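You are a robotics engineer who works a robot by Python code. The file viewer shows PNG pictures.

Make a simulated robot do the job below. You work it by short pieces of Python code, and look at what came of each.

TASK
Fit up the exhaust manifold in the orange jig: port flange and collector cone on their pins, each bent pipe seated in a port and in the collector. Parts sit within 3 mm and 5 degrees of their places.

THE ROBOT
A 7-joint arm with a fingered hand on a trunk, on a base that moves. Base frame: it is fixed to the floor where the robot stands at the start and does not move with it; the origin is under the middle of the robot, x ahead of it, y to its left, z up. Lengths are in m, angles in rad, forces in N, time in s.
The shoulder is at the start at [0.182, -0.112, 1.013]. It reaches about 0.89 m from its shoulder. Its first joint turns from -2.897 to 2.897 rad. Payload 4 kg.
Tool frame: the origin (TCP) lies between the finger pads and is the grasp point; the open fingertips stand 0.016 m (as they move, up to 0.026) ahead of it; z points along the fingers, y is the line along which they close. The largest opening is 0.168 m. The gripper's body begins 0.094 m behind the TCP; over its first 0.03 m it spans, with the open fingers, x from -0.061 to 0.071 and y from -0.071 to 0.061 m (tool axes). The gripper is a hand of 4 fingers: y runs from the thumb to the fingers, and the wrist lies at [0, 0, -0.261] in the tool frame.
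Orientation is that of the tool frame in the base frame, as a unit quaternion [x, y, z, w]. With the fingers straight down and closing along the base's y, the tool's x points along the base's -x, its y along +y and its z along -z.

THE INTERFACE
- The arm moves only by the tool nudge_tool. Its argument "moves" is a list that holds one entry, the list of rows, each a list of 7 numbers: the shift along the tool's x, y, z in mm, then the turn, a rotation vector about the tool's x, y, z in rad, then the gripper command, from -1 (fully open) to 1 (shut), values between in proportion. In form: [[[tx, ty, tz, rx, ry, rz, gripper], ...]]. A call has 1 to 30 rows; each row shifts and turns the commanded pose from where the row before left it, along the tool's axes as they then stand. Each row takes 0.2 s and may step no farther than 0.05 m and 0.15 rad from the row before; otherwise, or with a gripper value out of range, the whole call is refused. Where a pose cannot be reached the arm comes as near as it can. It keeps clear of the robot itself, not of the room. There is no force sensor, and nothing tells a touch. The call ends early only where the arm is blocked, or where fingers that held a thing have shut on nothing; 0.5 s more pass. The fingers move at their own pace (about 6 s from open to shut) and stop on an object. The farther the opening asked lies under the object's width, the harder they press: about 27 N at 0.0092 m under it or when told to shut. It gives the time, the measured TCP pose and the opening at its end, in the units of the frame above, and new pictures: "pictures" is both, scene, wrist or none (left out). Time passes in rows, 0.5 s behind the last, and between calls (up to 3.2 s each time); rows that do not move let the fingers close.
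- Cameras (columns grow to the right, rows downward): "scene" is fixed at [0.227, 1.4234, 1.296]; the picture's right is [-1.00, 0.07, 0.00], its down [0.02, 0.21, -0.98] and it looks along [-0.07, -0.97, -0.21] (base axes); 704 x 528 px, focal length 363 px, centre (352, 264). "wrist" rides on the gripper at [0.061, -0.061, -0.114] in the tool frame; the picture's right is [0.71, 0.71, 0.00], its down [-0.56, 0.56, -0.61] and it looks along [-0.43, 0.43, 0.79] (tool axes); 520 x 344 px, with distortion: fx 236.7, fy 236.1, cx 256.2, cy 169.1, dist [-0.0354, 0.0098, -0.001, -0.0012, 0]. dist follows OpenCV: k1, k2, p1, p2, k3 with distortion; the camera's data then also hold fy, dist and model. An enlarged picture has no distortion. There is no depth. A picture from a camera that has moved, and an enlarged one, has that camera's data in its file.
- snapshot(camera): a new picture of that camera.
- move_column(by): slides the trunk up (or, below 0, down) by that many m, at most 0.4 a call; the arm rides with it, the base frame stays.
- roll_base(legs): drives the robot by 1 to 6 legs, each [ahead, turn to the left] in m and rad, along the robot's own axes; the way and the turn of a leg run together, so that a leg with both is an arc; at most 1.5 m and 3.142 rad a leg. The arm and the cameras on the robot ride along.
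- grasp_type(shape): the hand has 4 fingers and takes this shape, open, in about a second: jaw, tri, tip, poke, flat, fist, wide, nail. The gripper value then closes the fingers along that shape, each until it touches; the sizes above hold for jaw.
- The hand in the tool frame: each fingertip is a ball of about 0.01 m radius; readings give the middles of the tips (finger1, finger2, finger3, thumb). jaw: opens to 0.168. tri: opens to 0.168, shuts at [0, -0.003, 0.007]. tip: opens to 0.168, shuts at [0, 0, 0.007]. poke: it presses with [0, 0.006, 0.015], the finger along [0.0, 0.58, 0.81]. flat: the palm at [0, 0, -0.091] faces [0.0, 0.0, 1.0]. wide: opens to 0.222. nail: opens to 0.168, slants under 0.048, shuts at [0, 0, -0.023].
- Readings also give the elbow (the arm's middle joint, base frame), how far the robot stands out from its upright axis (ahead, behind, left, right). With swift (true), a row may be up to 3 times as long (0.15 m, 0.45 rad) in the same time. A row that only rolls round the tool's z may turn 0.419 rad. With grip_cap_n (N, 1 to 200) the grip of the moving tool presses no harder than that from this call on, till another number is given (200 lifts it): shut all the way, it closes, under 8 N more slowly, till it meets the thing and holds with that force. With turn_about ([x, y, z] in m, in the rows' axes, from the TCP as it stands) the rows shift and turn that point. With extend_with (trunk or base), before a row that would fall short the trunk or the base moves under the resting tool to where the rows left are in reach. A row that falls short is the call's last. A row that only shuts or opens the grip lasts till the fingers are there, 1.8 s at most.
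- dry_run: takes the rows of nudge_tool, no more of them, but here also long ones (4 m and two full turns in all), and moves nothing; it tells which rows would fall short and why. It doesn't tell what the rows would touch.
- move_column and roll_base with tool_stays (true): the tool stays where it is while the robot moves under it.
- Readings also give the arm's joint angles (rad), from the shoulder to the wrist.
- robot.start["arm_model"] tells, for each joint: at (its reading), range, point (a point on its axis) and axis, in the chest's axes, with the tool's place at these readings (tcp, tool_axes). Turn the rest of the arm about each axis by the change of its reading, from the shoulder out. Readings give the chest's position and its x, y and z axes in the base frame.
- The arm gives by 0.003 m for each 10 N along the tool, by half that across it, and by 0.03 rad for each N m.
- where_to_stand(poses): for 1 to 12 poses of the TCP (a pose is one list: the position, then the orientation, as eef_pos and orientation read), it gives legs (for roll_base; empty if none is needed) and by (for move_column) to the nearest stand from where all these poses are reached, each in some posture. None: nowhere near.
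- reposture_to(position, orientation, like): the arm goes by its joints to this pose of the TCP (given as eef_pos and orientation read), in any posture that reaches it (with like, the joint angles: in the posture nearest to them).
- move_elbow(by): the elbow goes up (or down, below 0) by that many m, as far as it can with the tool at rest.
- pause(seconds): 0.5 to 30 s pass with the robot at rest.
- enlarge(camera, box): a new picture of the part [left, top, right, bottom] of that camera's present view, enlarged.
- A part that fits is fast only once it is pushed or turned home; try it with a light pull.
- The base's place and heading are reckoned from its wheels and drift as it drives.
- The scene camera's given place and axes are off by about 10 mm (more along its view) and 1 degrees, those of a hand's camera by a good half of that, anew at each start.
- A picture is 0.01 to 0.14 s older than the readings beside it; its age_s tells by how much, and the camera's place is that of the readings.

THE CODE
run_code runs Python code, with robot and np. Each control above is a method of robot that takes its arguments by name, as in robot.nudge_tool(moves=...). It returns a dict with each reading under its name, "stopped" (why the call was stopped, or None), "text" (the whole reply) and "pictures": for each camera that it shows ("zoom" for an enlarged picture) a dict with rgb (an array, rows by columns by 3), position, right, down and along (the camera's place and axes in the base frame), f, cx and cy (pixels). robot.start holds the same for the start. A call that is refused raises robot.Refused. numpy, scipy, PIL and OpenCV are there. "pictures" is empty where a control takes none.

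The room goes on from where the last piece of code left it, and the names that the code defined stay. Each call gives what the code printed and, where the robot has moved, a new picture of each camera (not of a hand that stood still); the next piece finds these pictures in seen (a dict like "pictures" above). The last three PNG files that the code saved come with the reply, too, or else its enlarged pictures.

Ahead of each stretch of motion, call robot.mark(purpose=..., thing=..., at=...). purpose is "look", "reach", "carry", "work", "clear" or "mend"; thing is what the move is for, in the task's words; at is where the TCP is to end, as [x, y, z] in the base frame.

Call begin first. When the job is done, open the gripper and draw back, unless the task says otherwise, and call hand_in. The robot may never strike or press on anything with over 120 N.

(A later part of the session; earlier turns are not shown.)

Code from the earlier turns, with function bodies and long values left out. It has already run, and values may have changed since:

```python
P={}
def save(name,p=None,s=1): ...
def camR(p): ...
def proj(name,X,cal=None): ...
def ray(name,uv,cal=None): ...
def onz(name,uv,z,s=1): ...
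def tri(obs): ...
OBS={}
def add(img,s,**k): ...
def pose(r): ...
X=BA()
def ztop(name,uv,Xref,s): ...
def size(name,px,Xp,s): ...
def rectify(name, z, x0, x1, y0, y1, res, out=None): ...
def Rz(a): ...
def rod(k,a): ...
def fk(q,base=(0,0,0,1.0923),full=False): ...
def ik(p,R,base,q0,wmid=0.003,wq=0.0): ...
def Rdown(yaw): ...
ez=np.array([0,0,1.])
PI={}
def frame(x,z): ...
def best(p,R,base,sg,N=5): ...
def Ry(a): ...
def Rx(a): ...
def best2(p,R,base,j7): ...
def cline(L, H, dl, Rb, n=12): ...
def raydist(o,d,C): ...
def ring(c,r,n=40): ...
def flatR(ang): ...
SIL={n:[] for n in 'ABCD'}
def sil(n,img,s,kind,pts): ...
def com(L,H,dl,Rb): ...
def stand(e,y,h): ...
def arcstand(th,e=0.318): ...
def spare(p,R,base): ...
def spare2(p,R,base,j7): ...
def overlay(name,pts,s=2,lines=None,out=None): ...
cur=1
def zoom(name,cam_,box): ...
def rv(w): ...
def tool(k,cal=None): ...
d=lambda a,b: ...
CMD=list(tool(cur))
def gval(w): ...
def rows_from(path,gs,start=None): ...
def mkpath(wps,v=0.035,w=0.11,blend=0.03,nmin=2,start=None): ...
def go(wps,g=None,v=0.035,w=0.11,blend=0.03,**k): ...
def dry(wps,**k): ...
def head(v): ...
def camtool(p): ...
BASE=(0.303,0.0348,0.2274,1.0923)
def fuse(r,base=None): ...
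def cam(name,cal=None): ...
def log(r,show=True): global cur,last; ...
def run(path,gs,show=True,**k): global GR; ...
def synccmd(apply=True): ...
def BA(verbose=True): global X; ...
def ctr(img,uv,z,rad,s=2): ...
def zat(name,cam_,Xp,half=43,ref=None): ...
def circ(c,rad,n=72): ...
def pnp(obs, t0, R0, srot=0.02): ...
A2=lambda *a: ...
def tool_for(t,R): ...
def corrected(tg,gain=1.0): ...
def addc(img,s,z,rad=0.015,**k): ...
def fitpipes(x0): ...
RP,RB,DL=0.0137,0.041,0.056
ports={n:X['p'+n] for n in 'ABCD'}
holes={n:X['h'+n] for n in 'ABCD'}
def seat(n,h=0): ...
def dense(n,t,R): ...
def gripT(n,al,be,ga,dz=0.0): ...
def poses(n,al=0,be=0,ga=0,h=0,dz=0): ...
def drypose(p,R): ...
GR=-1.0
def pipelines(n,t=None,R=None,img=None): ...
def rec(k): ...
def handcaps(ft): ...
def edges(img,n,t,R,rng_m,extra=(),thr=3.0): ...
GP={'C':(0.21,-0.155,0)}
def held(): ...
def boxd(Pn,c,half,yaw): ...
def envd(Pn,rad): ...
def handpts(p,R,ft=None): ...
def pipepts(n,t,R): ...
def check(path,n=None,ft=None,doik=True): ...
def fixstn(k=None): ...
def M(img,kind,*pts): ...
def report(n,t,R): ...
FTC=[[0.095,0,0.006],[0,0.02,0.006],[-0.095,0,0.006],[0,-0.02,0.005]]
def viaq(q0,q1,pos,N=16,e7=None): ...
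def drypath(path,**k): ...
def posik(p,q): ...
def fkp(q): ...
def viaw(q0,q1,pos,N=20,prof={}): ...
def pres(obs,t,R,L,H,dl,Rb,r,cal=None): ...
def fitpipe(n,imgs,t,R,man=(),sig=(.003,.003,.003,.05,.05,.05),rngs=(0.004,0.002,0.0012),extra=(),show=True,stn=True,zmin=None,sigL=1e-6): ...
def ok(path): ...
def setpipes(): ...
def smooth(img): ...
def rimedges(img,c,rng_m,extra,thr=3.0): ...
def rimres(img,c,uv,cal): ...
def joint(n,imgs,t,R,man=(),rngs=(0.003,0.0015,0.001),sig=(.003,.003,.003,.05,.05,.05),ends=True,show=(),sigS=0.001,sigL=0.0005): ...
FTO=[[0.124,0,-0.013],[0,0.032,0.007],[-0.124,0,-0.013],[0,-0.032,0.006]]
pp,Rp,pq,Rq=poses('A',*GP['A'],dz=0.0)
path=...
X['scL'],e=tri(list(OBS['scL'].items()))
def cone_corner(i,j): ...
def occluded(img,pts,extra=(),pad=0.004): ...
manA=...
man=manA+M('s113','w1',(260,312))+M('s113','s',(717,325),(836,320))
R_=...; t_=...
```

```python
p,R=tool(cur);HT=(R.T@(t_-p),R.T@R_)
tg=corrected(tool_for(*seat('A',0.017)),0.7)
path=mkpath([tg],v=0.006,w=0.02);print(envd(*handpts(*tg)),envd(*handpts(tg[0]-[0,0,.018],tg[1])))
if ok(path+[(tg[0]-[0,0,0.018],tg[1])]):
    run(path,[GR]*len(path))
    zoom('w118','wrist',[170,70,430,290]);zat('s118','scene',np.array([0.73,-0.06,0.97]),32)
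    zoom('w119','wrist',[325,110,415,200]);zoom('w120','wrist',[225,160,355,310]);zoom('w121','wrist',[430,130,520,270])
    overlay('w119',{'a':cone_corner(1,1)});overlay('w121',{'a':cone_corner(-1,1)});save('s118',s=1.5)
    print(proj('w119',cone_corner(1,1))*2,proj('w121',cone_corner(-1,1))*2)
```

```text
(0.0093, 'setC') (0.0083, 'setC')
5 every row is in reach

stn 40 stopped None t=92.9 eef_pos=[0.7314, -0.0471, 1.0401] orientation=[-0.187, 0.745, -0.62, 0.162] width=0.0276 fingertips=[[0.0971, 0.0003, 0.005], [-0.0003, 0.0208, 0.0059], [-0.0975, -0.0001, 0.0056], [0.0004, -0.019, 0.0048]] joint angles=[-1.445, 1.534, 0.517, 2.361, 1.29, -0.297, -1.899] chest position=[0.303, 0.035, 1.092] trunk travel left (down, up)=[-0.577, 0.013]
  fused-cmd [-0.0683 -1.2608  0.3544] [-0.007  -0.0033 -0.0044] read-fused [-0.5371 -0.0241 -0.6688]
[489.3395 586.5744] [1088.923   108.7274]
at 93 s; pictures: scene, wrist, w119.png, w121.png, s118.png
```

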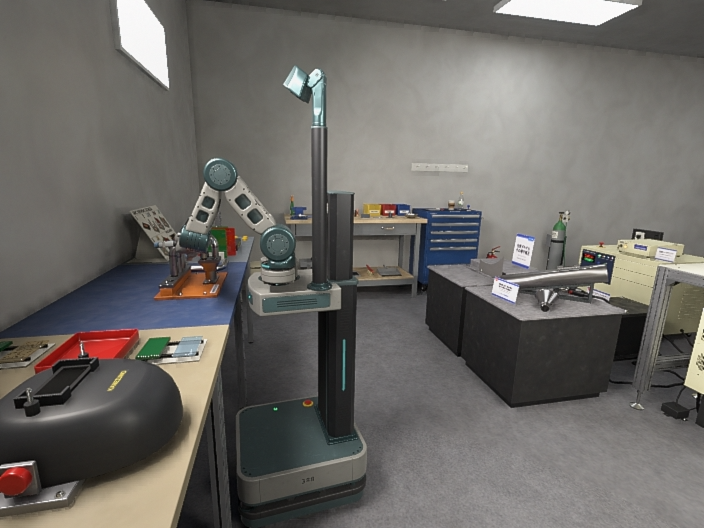

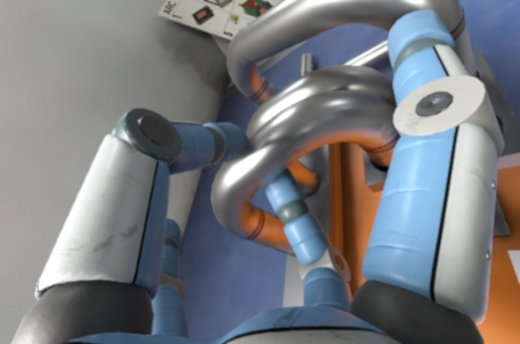

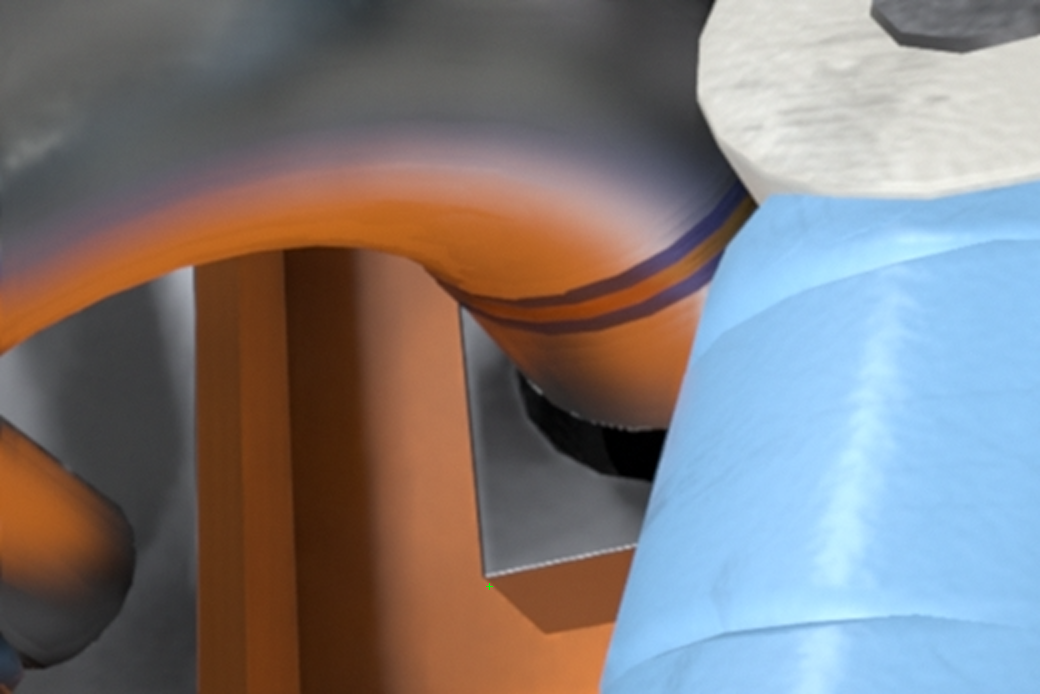

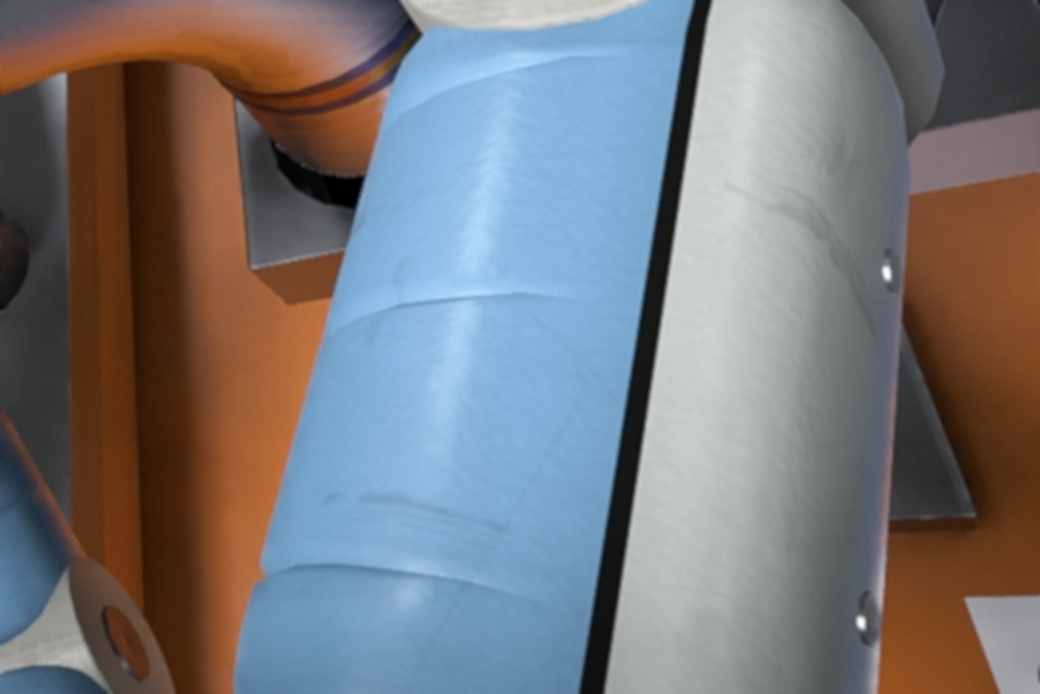

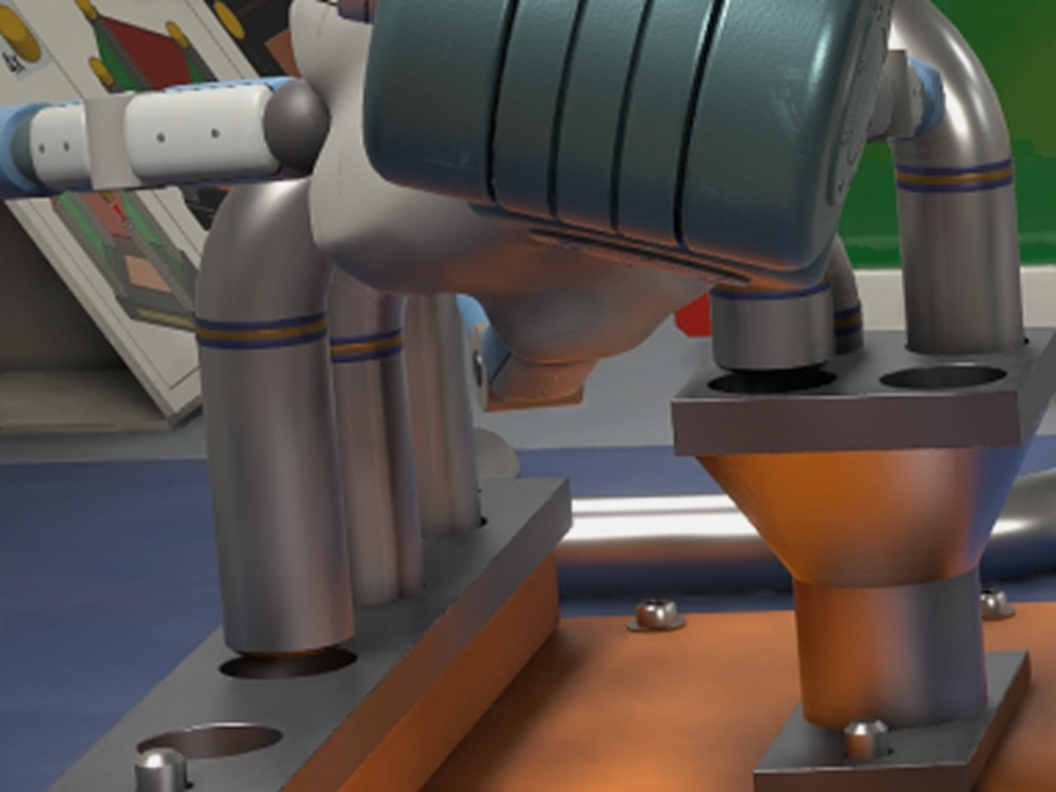

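```python
X['cpA']=cone_corner(1,1);add('w119',2,cpA=(485,577))
X['scL']=onz('w117',(932,551),0.8712,2);add('w121',2,scL=(964,597))
man=[({'w115':'w119','w116':'w120'}[i],k,uv) for i,k,uv in manA]+M('s118','w1',(262,336))+M('s118','s',(712,320),(714,350),(833,315),(835,345))
t_,R_=joint('A',['w118','s118','w119','w120'],*held(),man=man,rngs=(0.0015,0.001),show=['s118','w119'],sigS=0.0002,sigL=0.0002,sig=(.001,.001,.001,.004,.004,.004))
overlay('w120',{},lines=[circ(ports[k],.015) for k in 'ABD'])
```

```text
pipe [-0.0004  0.0008 -0.0006 -0.0017  0.0022 -0.0007] stn [ 0.0002  0.0006 -0.0011  0.0001 -0.0003 -0.0001] L,H [ 0.0001 -0.    ] flange [ 0.     -0.      0.0001] cone [-0.     -0.0001 -0.0005] [('w118', 'hA', 4), ('s118', 'pA', 38), ('s118', 'pD', 48), ('s118', 'hA', 41), ('s118', 'hD', 48), ('w119', 'hA', 4), ('w120', 'hA', 3)]
span 0.11401951302616678 0.11394967429148321 long-port [-0.2736 -1.7439  3.3141] short-hole [-0.7512 -0.7257  3.8486] rot [ 0.0073  0.0062 -0.0033]
at 93 s; pictures: s118.png, w119.png, w120.png
```

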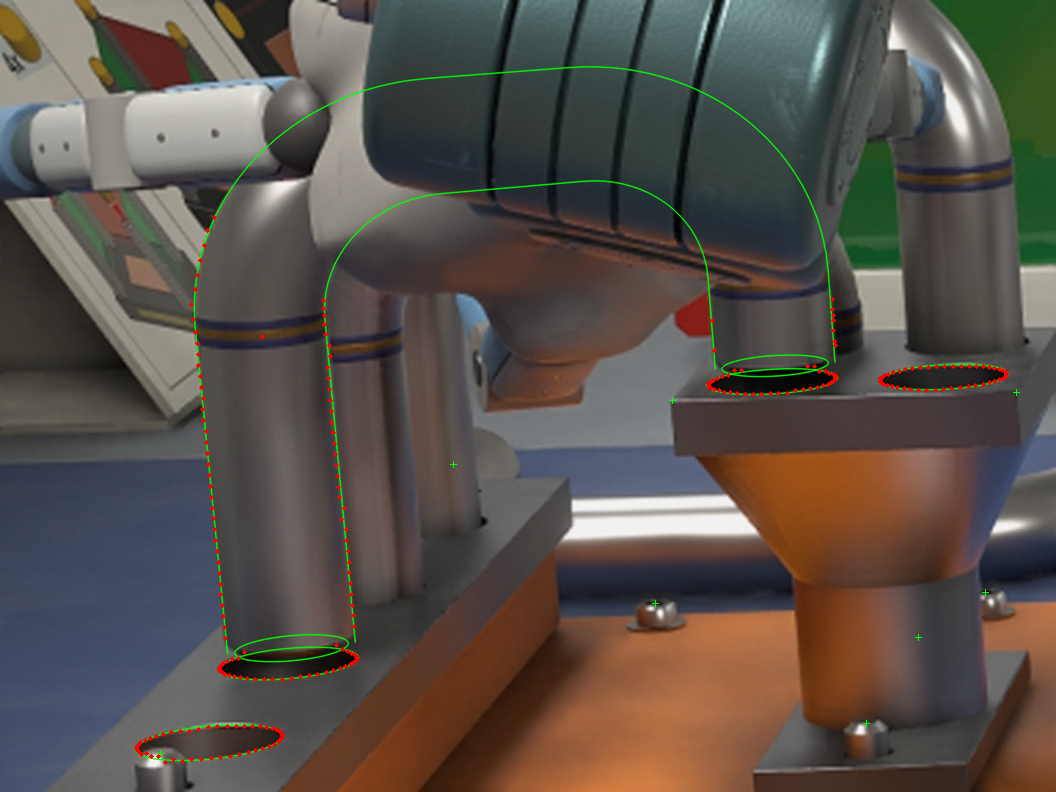

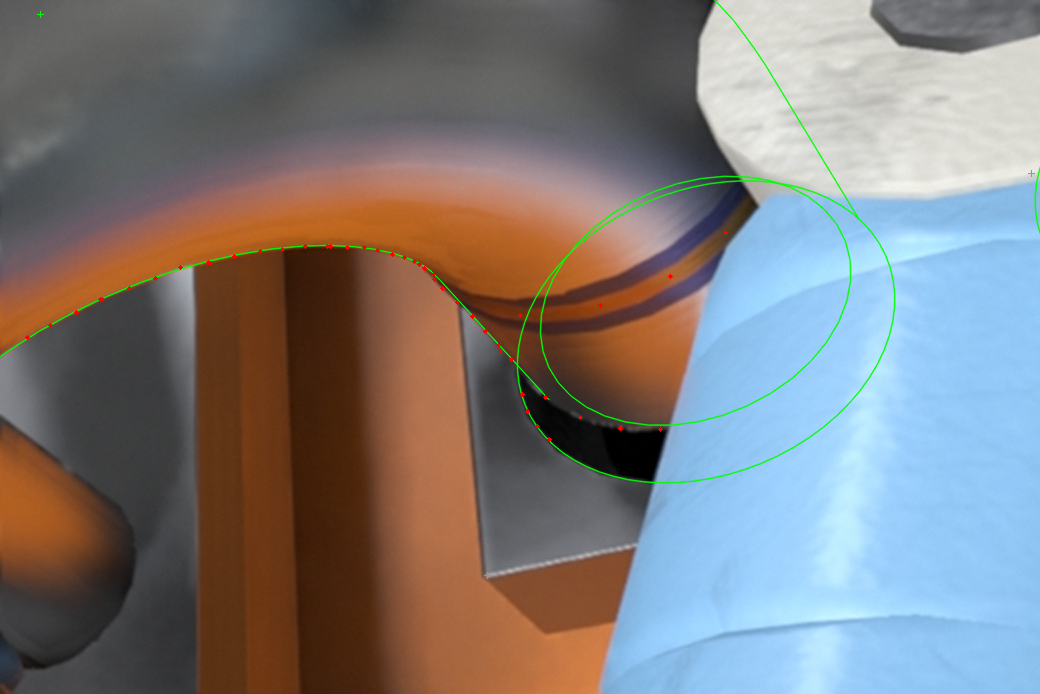

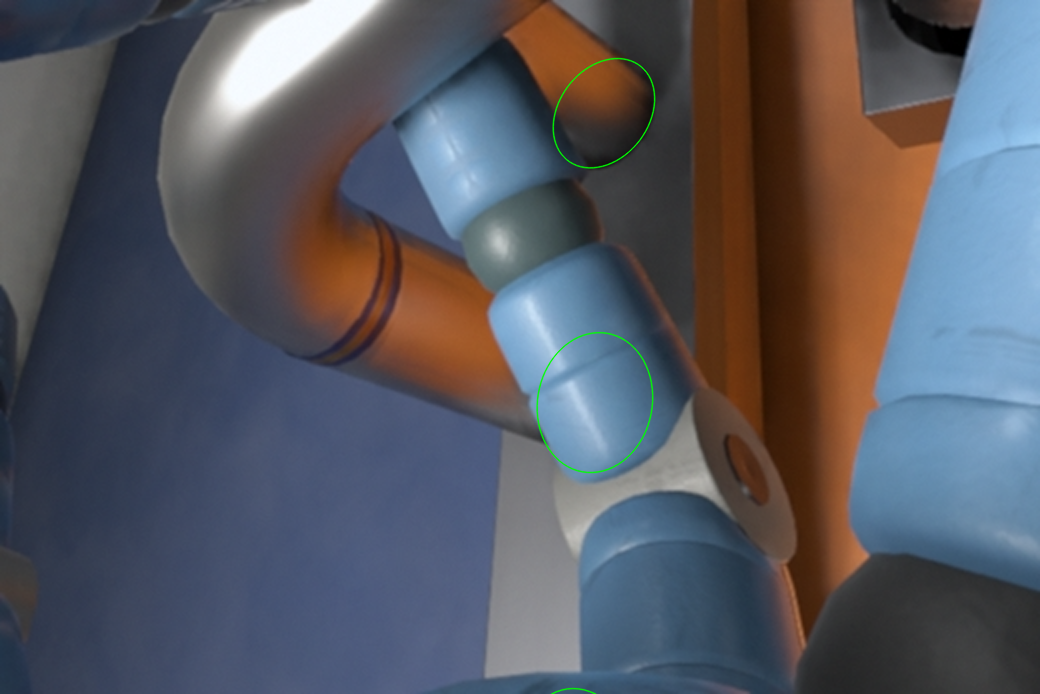

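```python
p,R=tool(cur);HT=(R.T@(t_-p),R.T@R_)
a=CMD[0]+[0.0005,0.001,-0.0012];b=a+[0,0,-0.0055]
go([(a,CMD[1]),(b,CMD[1])],v=0.0025,blend=0.0005)
zat('s122','scene',np.array([0.73,-0.06,0.97]),32);zoom('w122','wrist',[325,110,415,200]);zoom('w123','wrist',[225,160,355,310])
for i in ('w122','s122','w123'): save(i,s=2 if i[0]=='w' else 1.5)
```

```text
stn 41 stopped None t=94.9 eef_pos=[0.7326, -0.046, 1.033] orientation=[-0.188, 0.745, -0.619, 0.163] width=0.0276 fingertips=[[0.0971, 0.0003, 0.005], [-0.0003, 0.0208, 0.0059], [-0.0975, -0.0001, 0.0056], [0.0004, -0.019, 0.0048]] joint angles=[-1.447, 1.532, 0.548, 2.358, 1.299, -0.3, -1.871] chest position=[0.303, 0.035, 1.092] trunk travel left (down, up)=[-0.577, 0.013]
  fused-cmd [-0.4117 -1.384  -0.1683] [-0.0065 -0.0022 -0.0039] read-fused [ 0.5063  0.1991 -0.5461]
at 95 s; pictures: scene, wrist, w122.png, s122.png, w123.png
```

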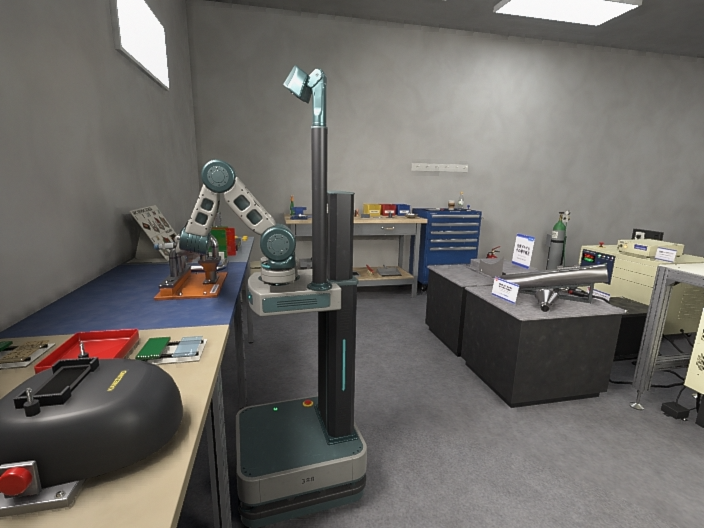

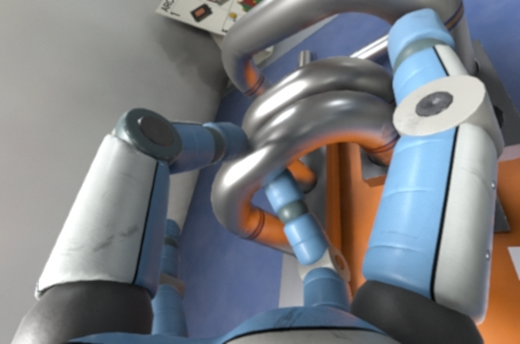

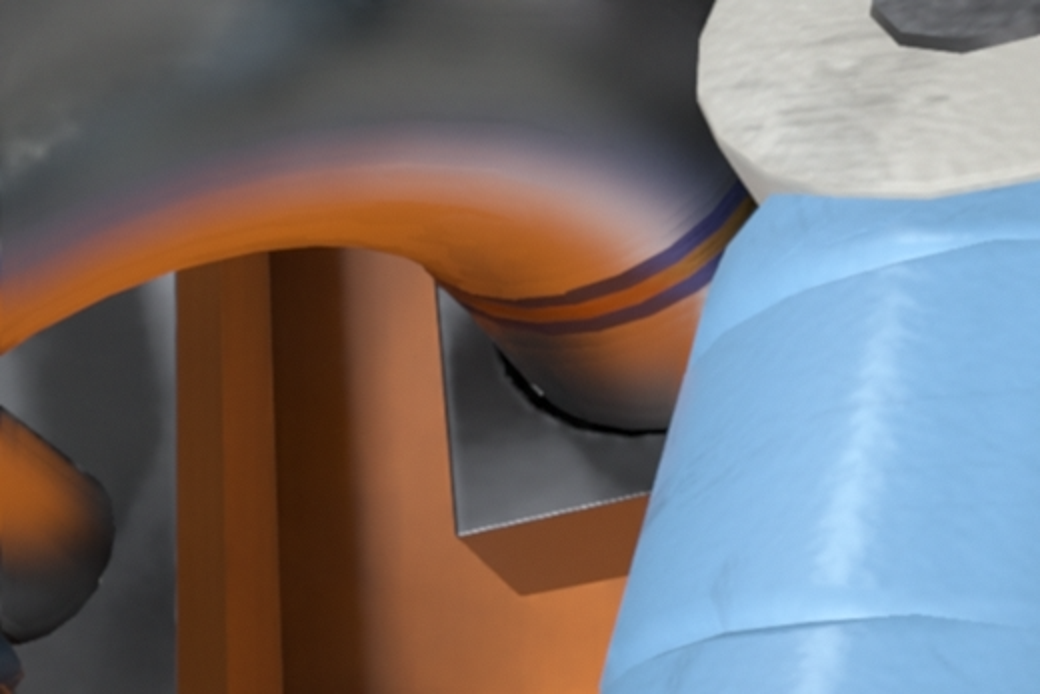

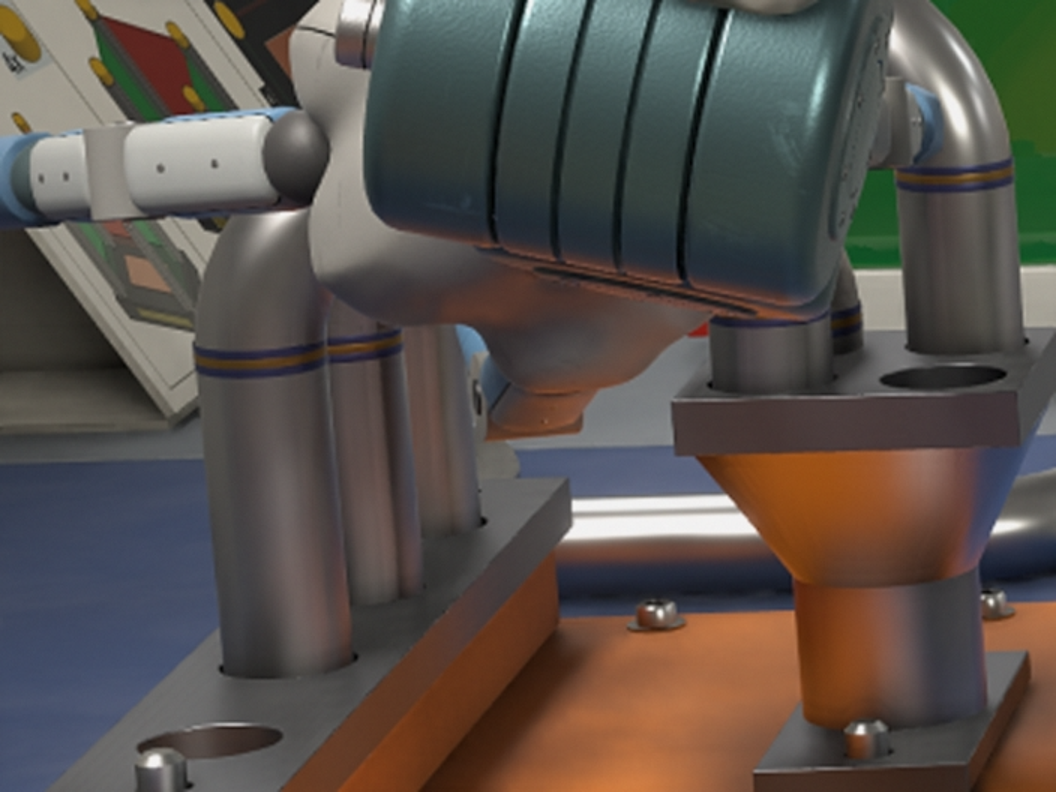

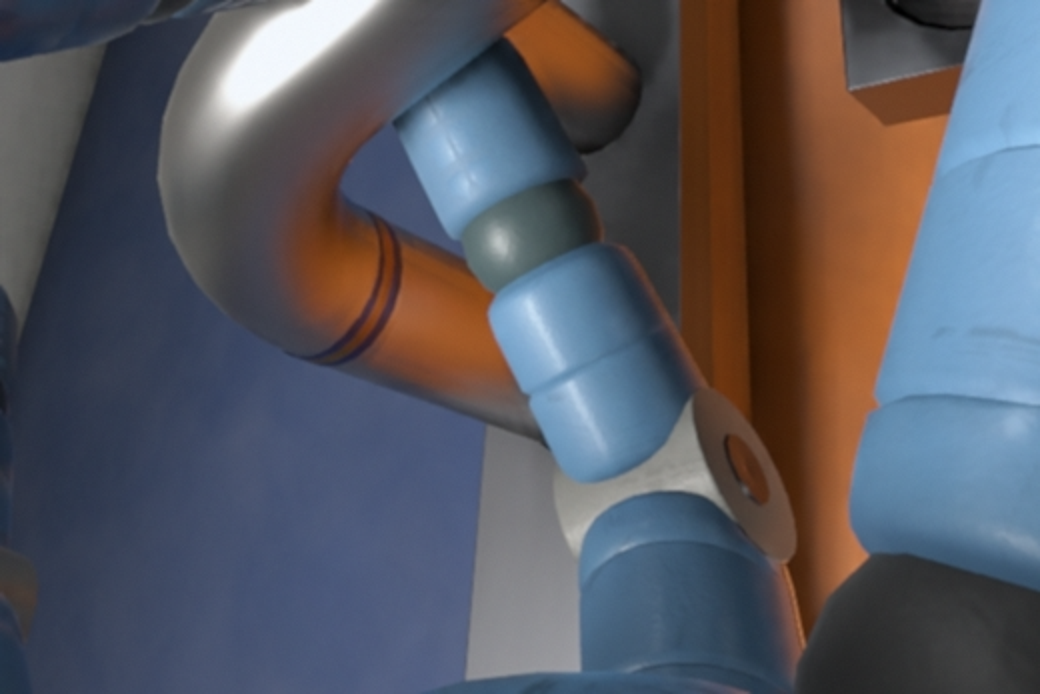

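```python
go([(CMD[0]+[0,0.0003,-0.0113],CMD[1])],v=0.004)
report('A',*held())
zoom('w124','wrist',[170,70,430,290]);zat('s124','scene',np.array([0.73,-0.06,0.97]),32)
t_,R_=fitpipe('A',['w124','s124'],*held(),rngs=(0.002,0.001),sig=(.001,.001,.001,.01,.01,.01),zmin=1);report('A',t_,R_)
```

```text
stn 42 stopped None t=96.2 eef_pos=[0.7322, -0.045, 1.0221] orientation=[-0.187, 0.747, -0.616, 0.163] width=0.0278 fingertips=[[0.0971, 0.0003, 0.005], [-0.0003, 0.0208, 0.0059], [-0.0975, -0.0001, 0.0056], [0.0004, -0.019, 0.0048]] joint angles=[-1.449, 1.532, 0.59, 2.353, 1.306, -0.309, -1.831] chest position=[0.303, 0.035, 1.092] trunk travel left (down, up)=[-0.577, 0.013]
  fused-cmd [-0.1048 -0.7936  0.2297] [-0.0006 -0.0031 -0.003 ] read-fused [-0.2006  0.3087 -0.5441]
long end off [-0.1258  0.2699 -0.0198] short end off [-0.4329  0.8291  0.0296] rot(pipe axes) [ 0.0017  0.0048 -0.0004]
fit A [ 0.0001 -0.0004 -0.0001 -0.0045  0.0041 -0.0028  0.0004  0.0002 -0.0003 -0.     -0.      0.     -0.      0.    ] sd [0.0003 0.0006 0.0006 0.0049 0.0045 0.0037] n 195 med 0.14488780420849995
long end off [-0.7347  0.4273  0.2001] short end off [-1.0188  1.2537  0.5664] rot(pipe axes) [-0.0028  0.0089 -0.0032]
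at 96 s; pictures: scene, wrist, w124.png, s124.png
```

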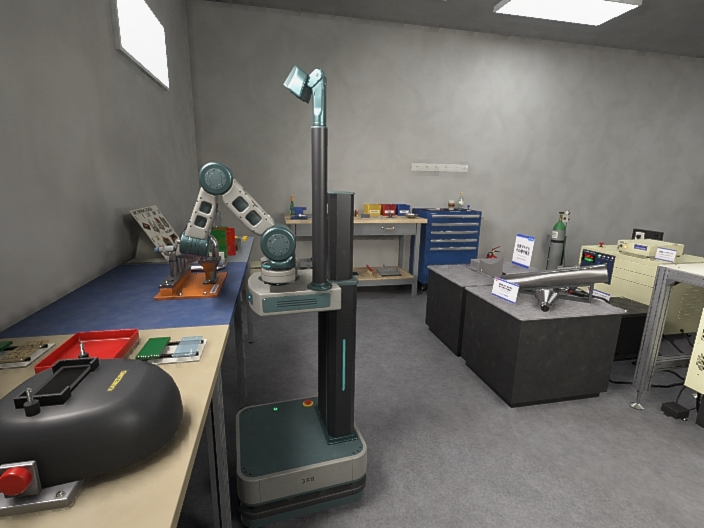

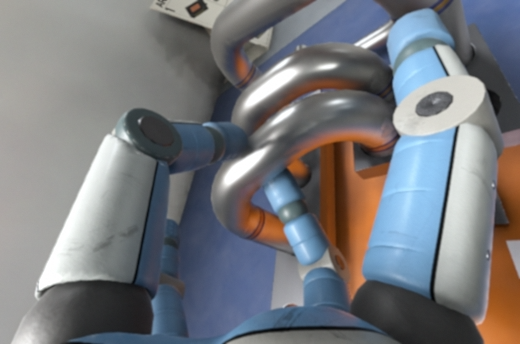

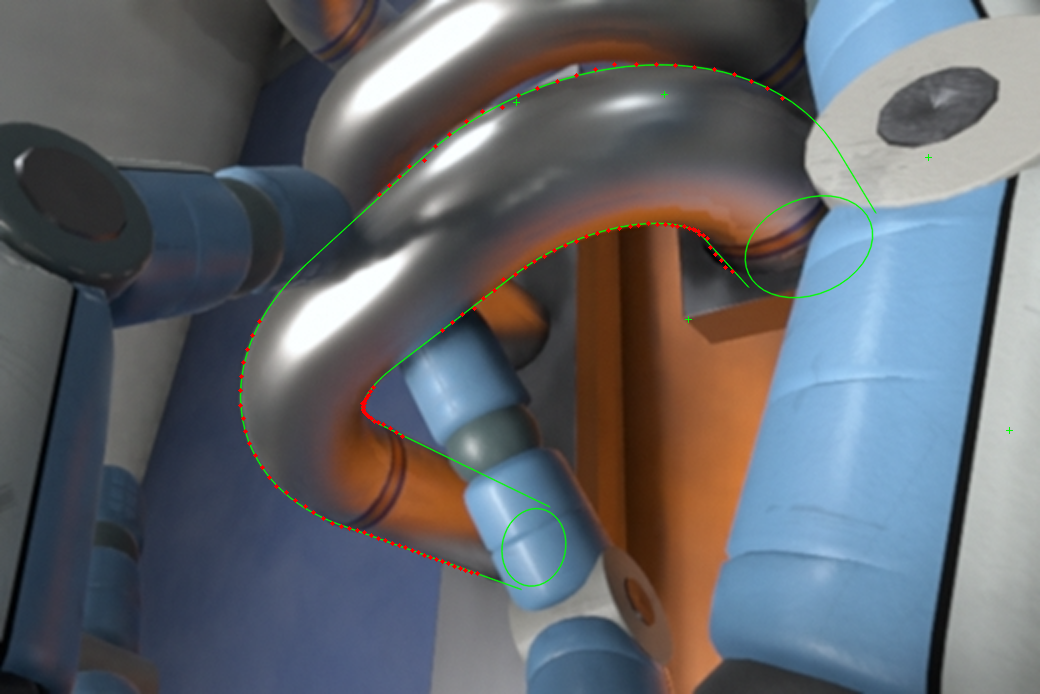

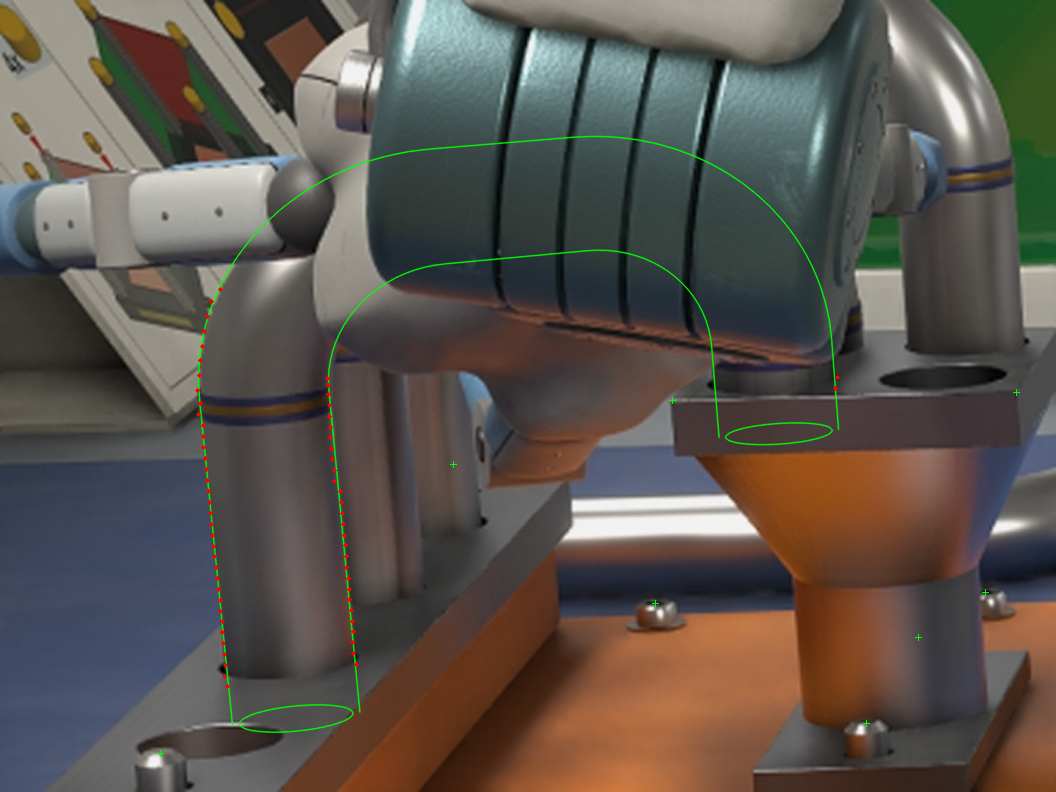

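```python
robot.mark(purpose='clear',thing='bent pipe (left inner)',at=[float(v) for v in CMD[0]-CMD[1][:,2]*0.04])
run([tuple(CMD)],[gval(0.046)])
placed=['C','B','A'];ontable=[]
for g_ in ((0.14,0,0),(0.14,0.06,0),(0.14,0.12,0),(0.08,0.12,0)):
    pp,Rp,pq,Rq=poses('D',*g_)
    print(g_,[envd(*handpts(a,b,f)) for a,b in((pp,Rp),(pp+[0,0,.05],Rp),(pq,Rq)) for f in(FTO,FTC)],ik(pq,Rq,BASE,np.array([-1.9,2,.6,2.3,1.3,-.4,-1.8]),wmid=0.005))
GP['D']=(0.14,0.1,0);pp,Rp,pq,Rq=poses('D',*GP['D']);ontable=['D']
back=(CMD[0]-CMD[1][:,2]*0.042,CMD[1]@Rx(-0.06))
q0=ik(*back,BASE,np.array(last['joint angles']),wq=0.003)[0]
hov=(pp+[0,-0.005,0.05],Rp);q1=ik(*hov,BASE,np.array([0.2,1,.5,1.8,0,.8,.4]),wq=0.002)[0];print(q0,q1)
top=(np.array([0.775,-0.27,1.13]),Rz(0.35)@Rp);qt=ik(*top,BASE,q1+[-.2,.1,0,0,0,0,0],wq=0.002)[0];print(qt)
wps=[back]+viaw(q0,qt,[(0,back[0]),(0.25,np.array([0.735,0.0,1.11])),(0.55,np.array([0.77,-0.08,1.165])),(0.8,np.array([0.78,-0.18,1.16])),(1,top[0])],prof={6:([0,.15,1],[0,.03,1])})+[top,(np.array([0.76,-0.325,1.04]),Rz(0.1)@Rp),hov]
path=mkpath(wps,v=0.036,w=0.14,blend=0.025);check(path,ft=FTO);ok(path)
```

```text
stn 43 stopped None t=97.5 eef_pos=[0.7318, -0.0448, 1.0223] orientation=[-0.187, 0.748, -0.616, 0.164] width=0.0454 fingertips=[[0.1238, -0.0004, -0.0112], [0.0, 0.0319, 0.0078], [-0.121, 0.0001, -0.0111], [0.0001, -0.0322, 0.0071]] joint angles=[-1.449, 1.532, 0.586, 2.354, 1.302, -0.309, -1.833] chest position=[0.3029, 0.0351, 1.092] trunk travel left (down, up)=[-0.577, 0.013]
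  fused-cmd [-0.0193 -0.4539  0.2655] [ 0.0023 -0.0039 -0.0019] read-fused [-0.6861  0.169  -0.3799]
(0.14, 0, 0) [(0.0002, 'table'), (0.0029, 'table'), (0.0282, 'setC'), (0.0282, 'setC'), (0.0242, 'setA'), (0.0263, 'setA')] (array([-2.031 ,  2.0147,  0.4787,  2.3639,  1.2381, -0.4819, -1.9929]), np.float64(0.00018440032505414268), np.float64(0.20173880130641253))
(0.14, 0.06, 0) [(0.0002, 'table'), (-0.001, 'table'), (0.0285, 'setC'), (0.0285, 'setC'), (0.0243, 'setA'), (0.0263, 'setA')] (array([-1.997 ,  1.9563,  0.5011,  2.3287,  1.2696, -0.4015, -1.9786]), np.float64(0.00017175882123118046), np.float64(0.1964880994356275))
(0.14, 0.12, 0) [(0.0003, 'table'), (-0.0067, 'table'), (0.0294, 'setC'), (0.0294, 'setC'), (0.0243, 'setA'), (0.0264, 'setA')] (array([-1.9558,  1.8966,  0.5219,  2.2944,  1.2973, -0.3262, -1.9698]), np.float64(0.00016013498224070108), np.float64(0.1687679654058043))
(0.08, 0.12, 0) [(0.0022, 'table'), (-0.0067, 'table'), (0.0374, 'setC'), (0.0374, 'setC'), (0.0224, 'setA'), (0.0252, 'setA')] (array([-1.9924,  1.9143,  0.6137,  2.2648,  1.3847, -0.3436, -1.8818]), np.float64(0.00020899795576072202), np.float64(0.08137521757179478))
[-1.6458  1.5935  0.505   2.3074  1.2597 -0.1289 -1.9376] [ 0.2269  1.0547  0.3778  1.8082 -0.0539  0.7872  0.4411]
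[ 0.4051  0.8444  0.1077  1.4571 -0.5581  1.4039  0.6403]
0 [ 0.725 -0.031  1.025] [-1.59  1.62  0.57  2.29  1.27 -0.23 -1.91] 0.0 hand (0.0117, 'setA') pipe 
1 [ 0.715 -0.011  1.033] [-1.69  1.65  0.5   2.26  1.24 -0.12 -1.97] 0.0 hand (0.0261, 'setA') pipe 
2 [ 0.716 -0.005  1.045] [-1.71  1.67  0.42  2.23  1.19 -0.05 -1.96] 0.0 hand (0.0289, 'setA') pipe 
3 [ 0.719 -0.003  1.057] [-1.7   1.68  0.33  2.2   1.13  0.01 -1.95] 0.0 hand (0.0307, 'setA') pipe 
4 [ 0.722 -0.002  1.07 ] [-1.68  1.68  0.24  2.18  1.06  0.06 -1.92] 0.0 hand (0.0356, 'setA') pipe 
5 [ 0.725 -0.001  1.081] [-1.65  1.69  0.16  2.17  0.99  0.11 -1.89] 0.0 hand (0.043, 'setA') pipe 
6 [ 0.727 -0.     1.089] [-1.62  1.69  0.1   2.16  0.95  0.15 -1.82] 0.0 hand (0.05, 'setA') pipe 
7 [ 0.73  -0.     1.096] [-1.59  1.69  0.05  2.16  0.9   0.18 -1.74] 0.0 hand (0.0573, 'setA') pipe 
8 [ 0.732 -0.     1.103] [-1.55  1.69 -0.    2.15  0.85  0.22 -1.66] 0.0 hand (0.0651, 'setA') pipe 
9 [ 0.735 -0.     1.11 ] [-1.52  1.69 -0.05  2.15  0.79  0.25 -1.57] 0.0 hand (0.0733, 'setA') pipe 
10 [ 0.738 -0.002  1.117] [-1.47  1.69 -0.09  2.14  0.74  0.28 -1.48] 0.0 hand (0.0813, 'setA') pipe 
11 [ 0.742 -0.005  1.124] [-1.42  1.69 -0.14  2.14  0.68  0.32 -1.39] 0.0 hand (0.0839, 'setA') pipe 
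12 [ 0.746 -0.011  1.131] [-1.36  1.69 -0.17  2.12  0.62  0.35 -1.3 ] 0.0 hand (0.0865, 'setA') pipe 
13 [ 0.75  -0.019  1.139] [-1.29  1.69 -0.21  2.11  0.56  0.39 -1.21] 0.0 hand (0.0893, 'setA') pipe 
14 [ 0.754 -0.028  1.146] [-1.22  1.68 -0.24  2.1   0.49  0.44 -1.11] 0.0 hand (0.0887, 'setA') pipe 
15 [ 0.758 -0.039  1.153] [-1.13  1.67 -0.26  2.08  0.42  0.48 -1.01] 0.0 hand (0.0892, 'setA') pipe 
16 [ 0.763 -0.052  1.158] [-1.04  1.66 -0.28  2.06  0.35  0.54 -0.91] 0.0 hand (0.0918, 'setA') pipe 
17 [ 0.766 -0.065  1.163] [-0.94  1.65 -0.29  2.04  0.28  0.59 -0.8 ] 0.0 hand (0.0913, 'setC') pipe 
18 [ 0.77  -0.079  1.165] [-0.84  1.63 -0.3   2.01  0.2   0.65 -0.69] 0.0 hand (0.086, 'setC') pipe 
19 [ 0.772 -0.093  1.165] [-0.73  1.6  -0.3   1.98  0.12  0.72 -0.57] 0.0 hand (0.0799, 'setC') pipe 
20 [ 0.775 -0.109  1.164] [-0.62  1.57 -0.29  1.95  0.05  0.79 -0.45] 0.0 hand (0.0736, 'setC') pipe 
21 [ 0.777 -0.127  1.164] [-0.51  1.53 -0.27  1.9  -0.03  0.87 -0.32] 0.0 hand (0.0677, 'setC') pipe 
22 [ 0.778 -0.146  1.162] [-0.39  1.49 -0.23  1.84 -0.12  0.95 -0.19] 0.0 hand (0.063, 'setC') pipe 
23 [ 0.78  -0.167  1.161] [-0.28  1.43 -0.19  1.78 -0.2   1.03 -0.05] 0.0 hand (0.0606, 'setC') pipe 
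24 [ 0.78  -0.188  1.158] [-0.16  1.37 -0.12  1.7  -0.3   1.12  0.1 ] 0.0 hand (0.061, 'setC') pipe 
25 [ 0.779 -0.212  1.153] [-0.03  1.29 -0.05  1.61 -0.4   1.21  0.26] 0.0 hand (0.0635, 'setC') pipe 
26 [ 0.778 -0.237  1.144] [ 0.12  1.17  0.04  1.51 -0.5   1.3   0.44] 0.0 hand (0.0691, 'setC') pipe 
27 [ 0.775 -0.263  1.13 ] [ 0.28  1.    0.13  1.43 -0.58  1.39  0.62] 0.0 hand (0.0768, 'setC') pipe 
28 [ 0.771 -0.285  1.106] [ 0.25  1.03  0.19  1.44 -0.38  1.35  0.5 ] 0.0 hand (0.0764, 'setC') pipe 
29 [ 0.766 -0.303  1.076] [ 0.24  1.04  0.23  1.49 -0.23  1.26  0.42] 0.0 hand (0.07, 'setC') pipe 
30 [ 0.761 -0.319  1.046] [ 0.25  1.04  0.27  1.54 -0.15  1.17  0.42] 0.0 hand (0.0727, 'setC') pipe 
31 [ 0.758 -0.323  1.013] [ 0.24  1.06  0.3   1.62 -0.11  1.06  0.41] 0.0 hand (0.0753, 'setC') pipe 
32 [ 0.755 -0.32   0.978] [ 0.22  1.07  0.33  1.7  -0.08  0.95  0.42] 0.0 hand (0.0525, 'setC') pipe 
33 [ 0.752 -0.318  0.946] [ 0.2   1.09  0.37  1.76 -0.06  0.84  0.43] 0.0 hand (0.0381, 'setC') pipe 
34 [ 0.751 -0.317  0.93 ] [ 0.2   1.09  0.39  1.79 -0.06  0.79  0.44] 0.0 hand (0.0301, 'D') pipe 
Traceback (most recent call last):
  File "code85", line 14, in <module>
    path=mkpath(wps,v=0.036,w=0.14,blend=0.025);check(path,ft=FTO);ok(path)
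                                                                   ~~^^^^^^
  File "code63", line 6, in ok
    r=robot.dry_run(moves=[rows_from(path,[GR]*len(path))]);print(len(path),r['text'].split('fingertips')[0]);return 'every row is in reach' in r['text']
Refused: the rows must be a list of 1 to 30 entries
at 98 s; pictures: scene, wrist
```

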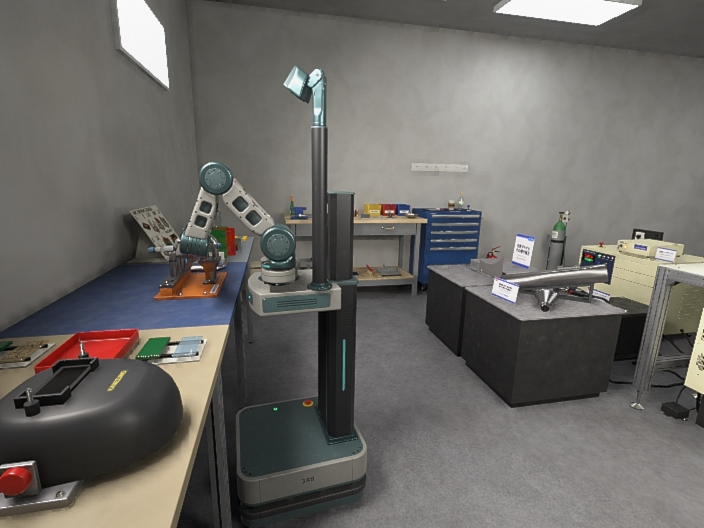

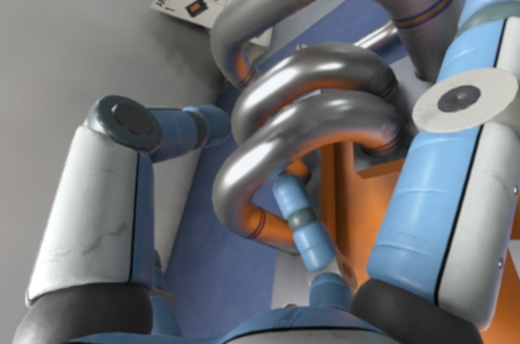

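```python
GP['D']=(0.14,0.07,0);pp,Rp,pq,Rq=poses('D',*GP['D'])
hov=(pp+[0,-0.005,0.06],Rp);q1=ik(*hov,BASE,np.array([0.2,1,.5,1.8,0,.8,.4]),wq=0.002)[0]
wps=[back]+viaw(q0,q1,[(0,back[0]),(0.2,np.array([0.735,0.0,1.105])),(0.45,np.array([0.765,-0.08,1.16])),(0.65,np.array([0.775,-0.19,1.155])),(0.82,np.array([0.765,-0.30,1.09])),(1,hov[0])],N=30,prof={6:([0,.12,.88,1],[0,.03,.97,1]),5:([0,.8,1],[0,1.25,1]),4:([0,.85,1],[0,1,1])})+[hov]
path=mkpath(wps,v=0.04,w=0.145,blend=0.025);check(path,ft=FTO);ok(path[:30]);print(np.linalg.norm(np.array(rows_from(path,[GR]*len(path)))[:,3:6],axis=1).max())
```

```text
0 [ 0.724 -0.029  1.026] [-1.6   1.62  0.56  2.29  1.27 -0.22 -1.91] 0.0 hand (0.0126, 'setA') pipe 
1 [ 0.715 -0.009  1.035] [-1.69  1.65  0.49  2.26  1.24 -0.11 -1.96] 0.0 hand (0.0272, 'setA') pipe 
2 [ 0.718 -0.004  1.05 ] [-1.7   1.66  0.41  2.22  1.19 -0.04 -1.95] 0.0 hand (0.0284, 'setA') pipe 
3 [ 0.722 -0.002  1.065] [-1.69  1.66  0.32  2.19  1.14  0.02 -1.93] 0.0 hand (0.0317, 'setA') pipe 
4 [ 0.725 -0.001  1.078] [-1.66  1.66  0.24  2.17  1.09  0.07 -1.89] 0.0 hand (0.0383, 'setA') pipe 
5 [ 0.729 -0.     1.088] [-1.63  1.65  0.18  2.15  1.05  0.11 -1.83] 0.0 hand (0.0458, 'setA') pipe 
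6 [ 0.732 -0.     1.096] [-1.61  1.65  0.13  2.14  1.01  0.14 -1.75] 0.0 hand (0.0538, 'setA') pipe 
7 [ 0.735 -0.     1.104] [-1.57  1.64  0.08  2.13  0.97  0.18 -1.67] 0.0 hand (0.0623, 'setA') pipe 
8 [ 0.738 -0.002  1.112] [-1.53  1.63  0.04  2.12  0.92  0.21 -1.58] 0.0 hand (0.0708, 'setA') pipe 
9 [ 0.741 -0.006  1.12 ] [-1.49  1.63 -0.01  2.1   0.88  0.25 -1.5 ] 0.0 hand (0.0791, 'setA') pipe 
10 [ 0.745 -0.012  1.128] [-1.43  1.62 -0.05  2.09  0.84  0.29 -1.41] 0.0 hand (0.0802, 'setA') pipe 
11 [ 0.749 -0.021  1.136] [-1.37  1.61 -0.08  2.07  0.79  0.33 -1.33] 0.0 hand (0.077, 'setA') pipe 
12 [ 0.753 -0.031  1.143] [-1.3   1.6  -0.11  2.05  0.74  0.37 -1.24] 0.0 hand (0.0726, 'setA') pipe 
13 [ 0.756 -0.043  1.15 ] [-1.22  1.59 -0.14  2.03  0.7   0.41 -1.15] 0.0 hand (0.0689, 'setA') pipe 
14 [ 0.76  -0.057  1.156] [-1.14  1.57 -0.16  2.01  0.65  0.46 -1.05] 0.0 hand (0.0672, 'setA') pipe 
15 [ 0.763 -0.071  1.159] [-1.05  1.56 -0.18  1.99  0.6   0.51 -0.96] 0.0 hand (0.0682, 'setA') pipe 
16 [ 0.766 -0.086  1.16 ] [-0.96  1.54 -0.18  1.96  0.54  0.56 -0.86] 0.0 hand (0.0718, 'setA') pipe 
17 [ 0.768 -0.103  1.16 ] [-0.86  1.52 -0.18  1.94  0.49  0.62 -0.75] 0.0 hand (0.0712, 'setC') pipe 
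18 [ 0.771 -0.122  1.159] [-0.76  1.49 -0.18  1.91  0.44  0.67 -0.65] 0.0 hand (0.0638, 'setC') pipe 
19 [ 0.773 -0.143  1.158] [-0.66  1.46 -0.16  1.87  0.39  0.73 -0.54] 0.0 hand (0.0579, 'setC') pipe 
20 [ 0.774 -0.166  1.157] [-0.55  1.43 -0.14  1.83  0.33  0.79 -0.43] 0.0 hand (0.055, 'setC') pipe 
21 [ 0.775 -0.189  1.155] [-0.45  1.4  -0.11  1.78  0.28  0.85 -0.32] 0.0 hand (0.0557, 'setC') pipe 
22 [ 0.774 -0.216  1.149] [-0.34  1.36 -0.07  1.73  0.23  0.91 -0.21] 0.0 hand (0.0578, 'setC') pipe 
23 [ 0.772 -0.245  1.137] [-0.23  1.32 -0.01  1.67  0.18  0.96 -0.1 ] 0.0 hand (0.0615, 'setC') pipe 
24 [ 0.769 -0.272  1.12 ] [-0.12  1.27  0.07  1.61  0.12  1.02  0.01] 0.0 hand (0.0628, 'setC') pipe 
25 [ 0.766 -0.293  1.098] [-0.02  1.22  0.14  1.57  0.07  1.07  0.13] 0.0 hand (0.0644, 'setC') pipe 
26 [ 0.763 -0.305  1.068] [ 0.02  1.23  0.18  1.61 -0.    1.01  0.29] 0.0 hand (0.059, 'setC') pipe 
27 [ 0.759 -0.311  1.032] [ 0.05  1.21  0.24  1.65 -0.02  0.96  0.37] 0.0 hand (0.0596, 'setC') pipe 
28 [ 0.756 -0.315  0.993] [ 0.08  1.19  0.31  1.68 -0.02  0.92  0.39] 0.0 hand (0.048, 'setC') pipe 
29 [ 0.753 -0.317  0.958] [ 0.11  1.16  0.38  1.7  -0.02  0.88  0.41] 0.0 hand (0.0375, 'setC') pipe 
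30 [ 0.751 -0.317  0.94 ] [ 0.13  1.14  0.42  1.7  -0.01  0.86  0.42] 0.0 hand (0.0356, 'setC') pipe 
30 every row is in reach

0.1412784108193634
at 98 s; pictures: scene, wrist
```

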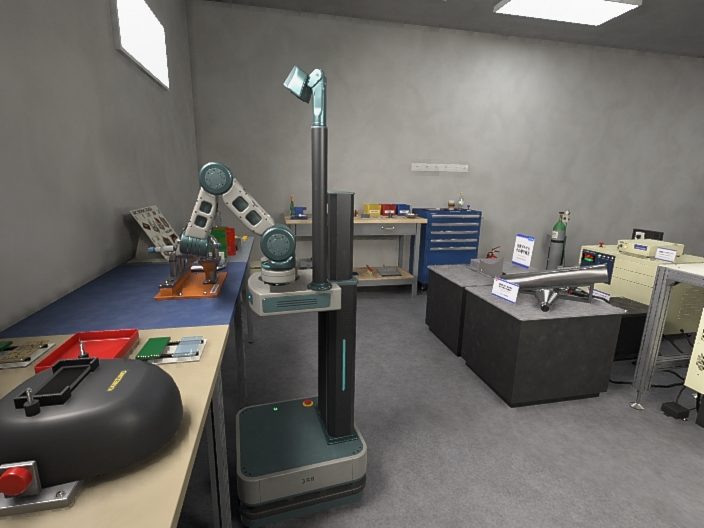

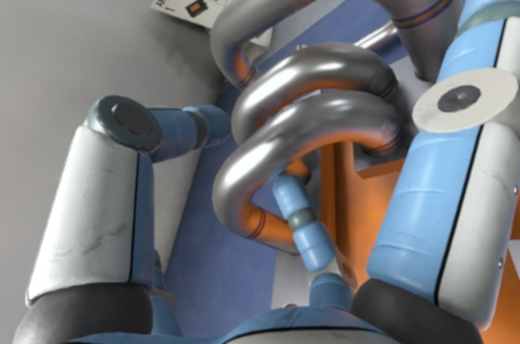

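```python
path=mkpath(wps,v=0.042,w=0.15,blend=0.025);print(len(path),np.linalg.norm(np.array(rows_from(path,[GR]*len(path)))[:,3:6],axis=1).max())
path=path[:30]
robot.mark(purpose='reach',thing='bent pipe (left outer)',at=[float(v) for v in pp])
if ok(path):
    run(path,[GR]*len(path))
    zoom('w130','wrist',[150,0,470,270])
    tD,RD=fitpipe('D',['w130'],PI['D']['t'],PI['D']['R'],man=SIL['D'],sig=(.003,.003,.0001,.0005,.0005,.03),sigL=0.0005);print(tD,PI['D']['t'])
    zat('s131','scene',np.array([0.72,-0.1,0.98]),36);overlay('s131',{},s=1.5,lines=sum([pipelines(n,*seat(n),'s131')[:2] for n in placed],[])+[circ(D_[k],.015) for k in 'D' for D_ in(ports,holes)])
```

```text
30 0.14589038909478907
30 every row is in reach

stn 44 stopped None t=103.9 eef_pos=[0.7518, -0.316, 0.9405] orientation=[0.995, 0.057, 0.038, 0.069] width=0.0451 fingertips=[[0.1233, -0.0006, -0.0121], [0.0, 0.0319, 0.0078], [-0.1239, -0.0006, -0.0123], [0.0001, -0.0322, 0.0071]] joint angles=[-0.358, 1.66, 0.723, 1.21, -0.021, 1.051, 0.401] chest position=[0.3036, 0.0333, 1.0932] trunk travel left (down, up)=[-0.577, 0.013]
  fused-cmd [ 0.7429  0.2975 -0.1294] [-0.0027  0.0016 -0.0048] read-fused [-0.2678  0.6712  0.5087]
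fit D [-0.0004  0.0001 -0.     -0.0001  0.     -0.0028  0.0001  0.0001  0.0014  0.0001 -0.     -0.0001 -0.0002 -0.0004] sd [0.0003 0.0002 0.0001 0.0005 0.0005 0.0025] n 262 med 0.24603337919913357
[ 0.6722 -0.323   0.8737] [ 0.6726 -0.3227  0.8737]
at 104 s; pictures: scene, wrist, w130.png, s131.png
```

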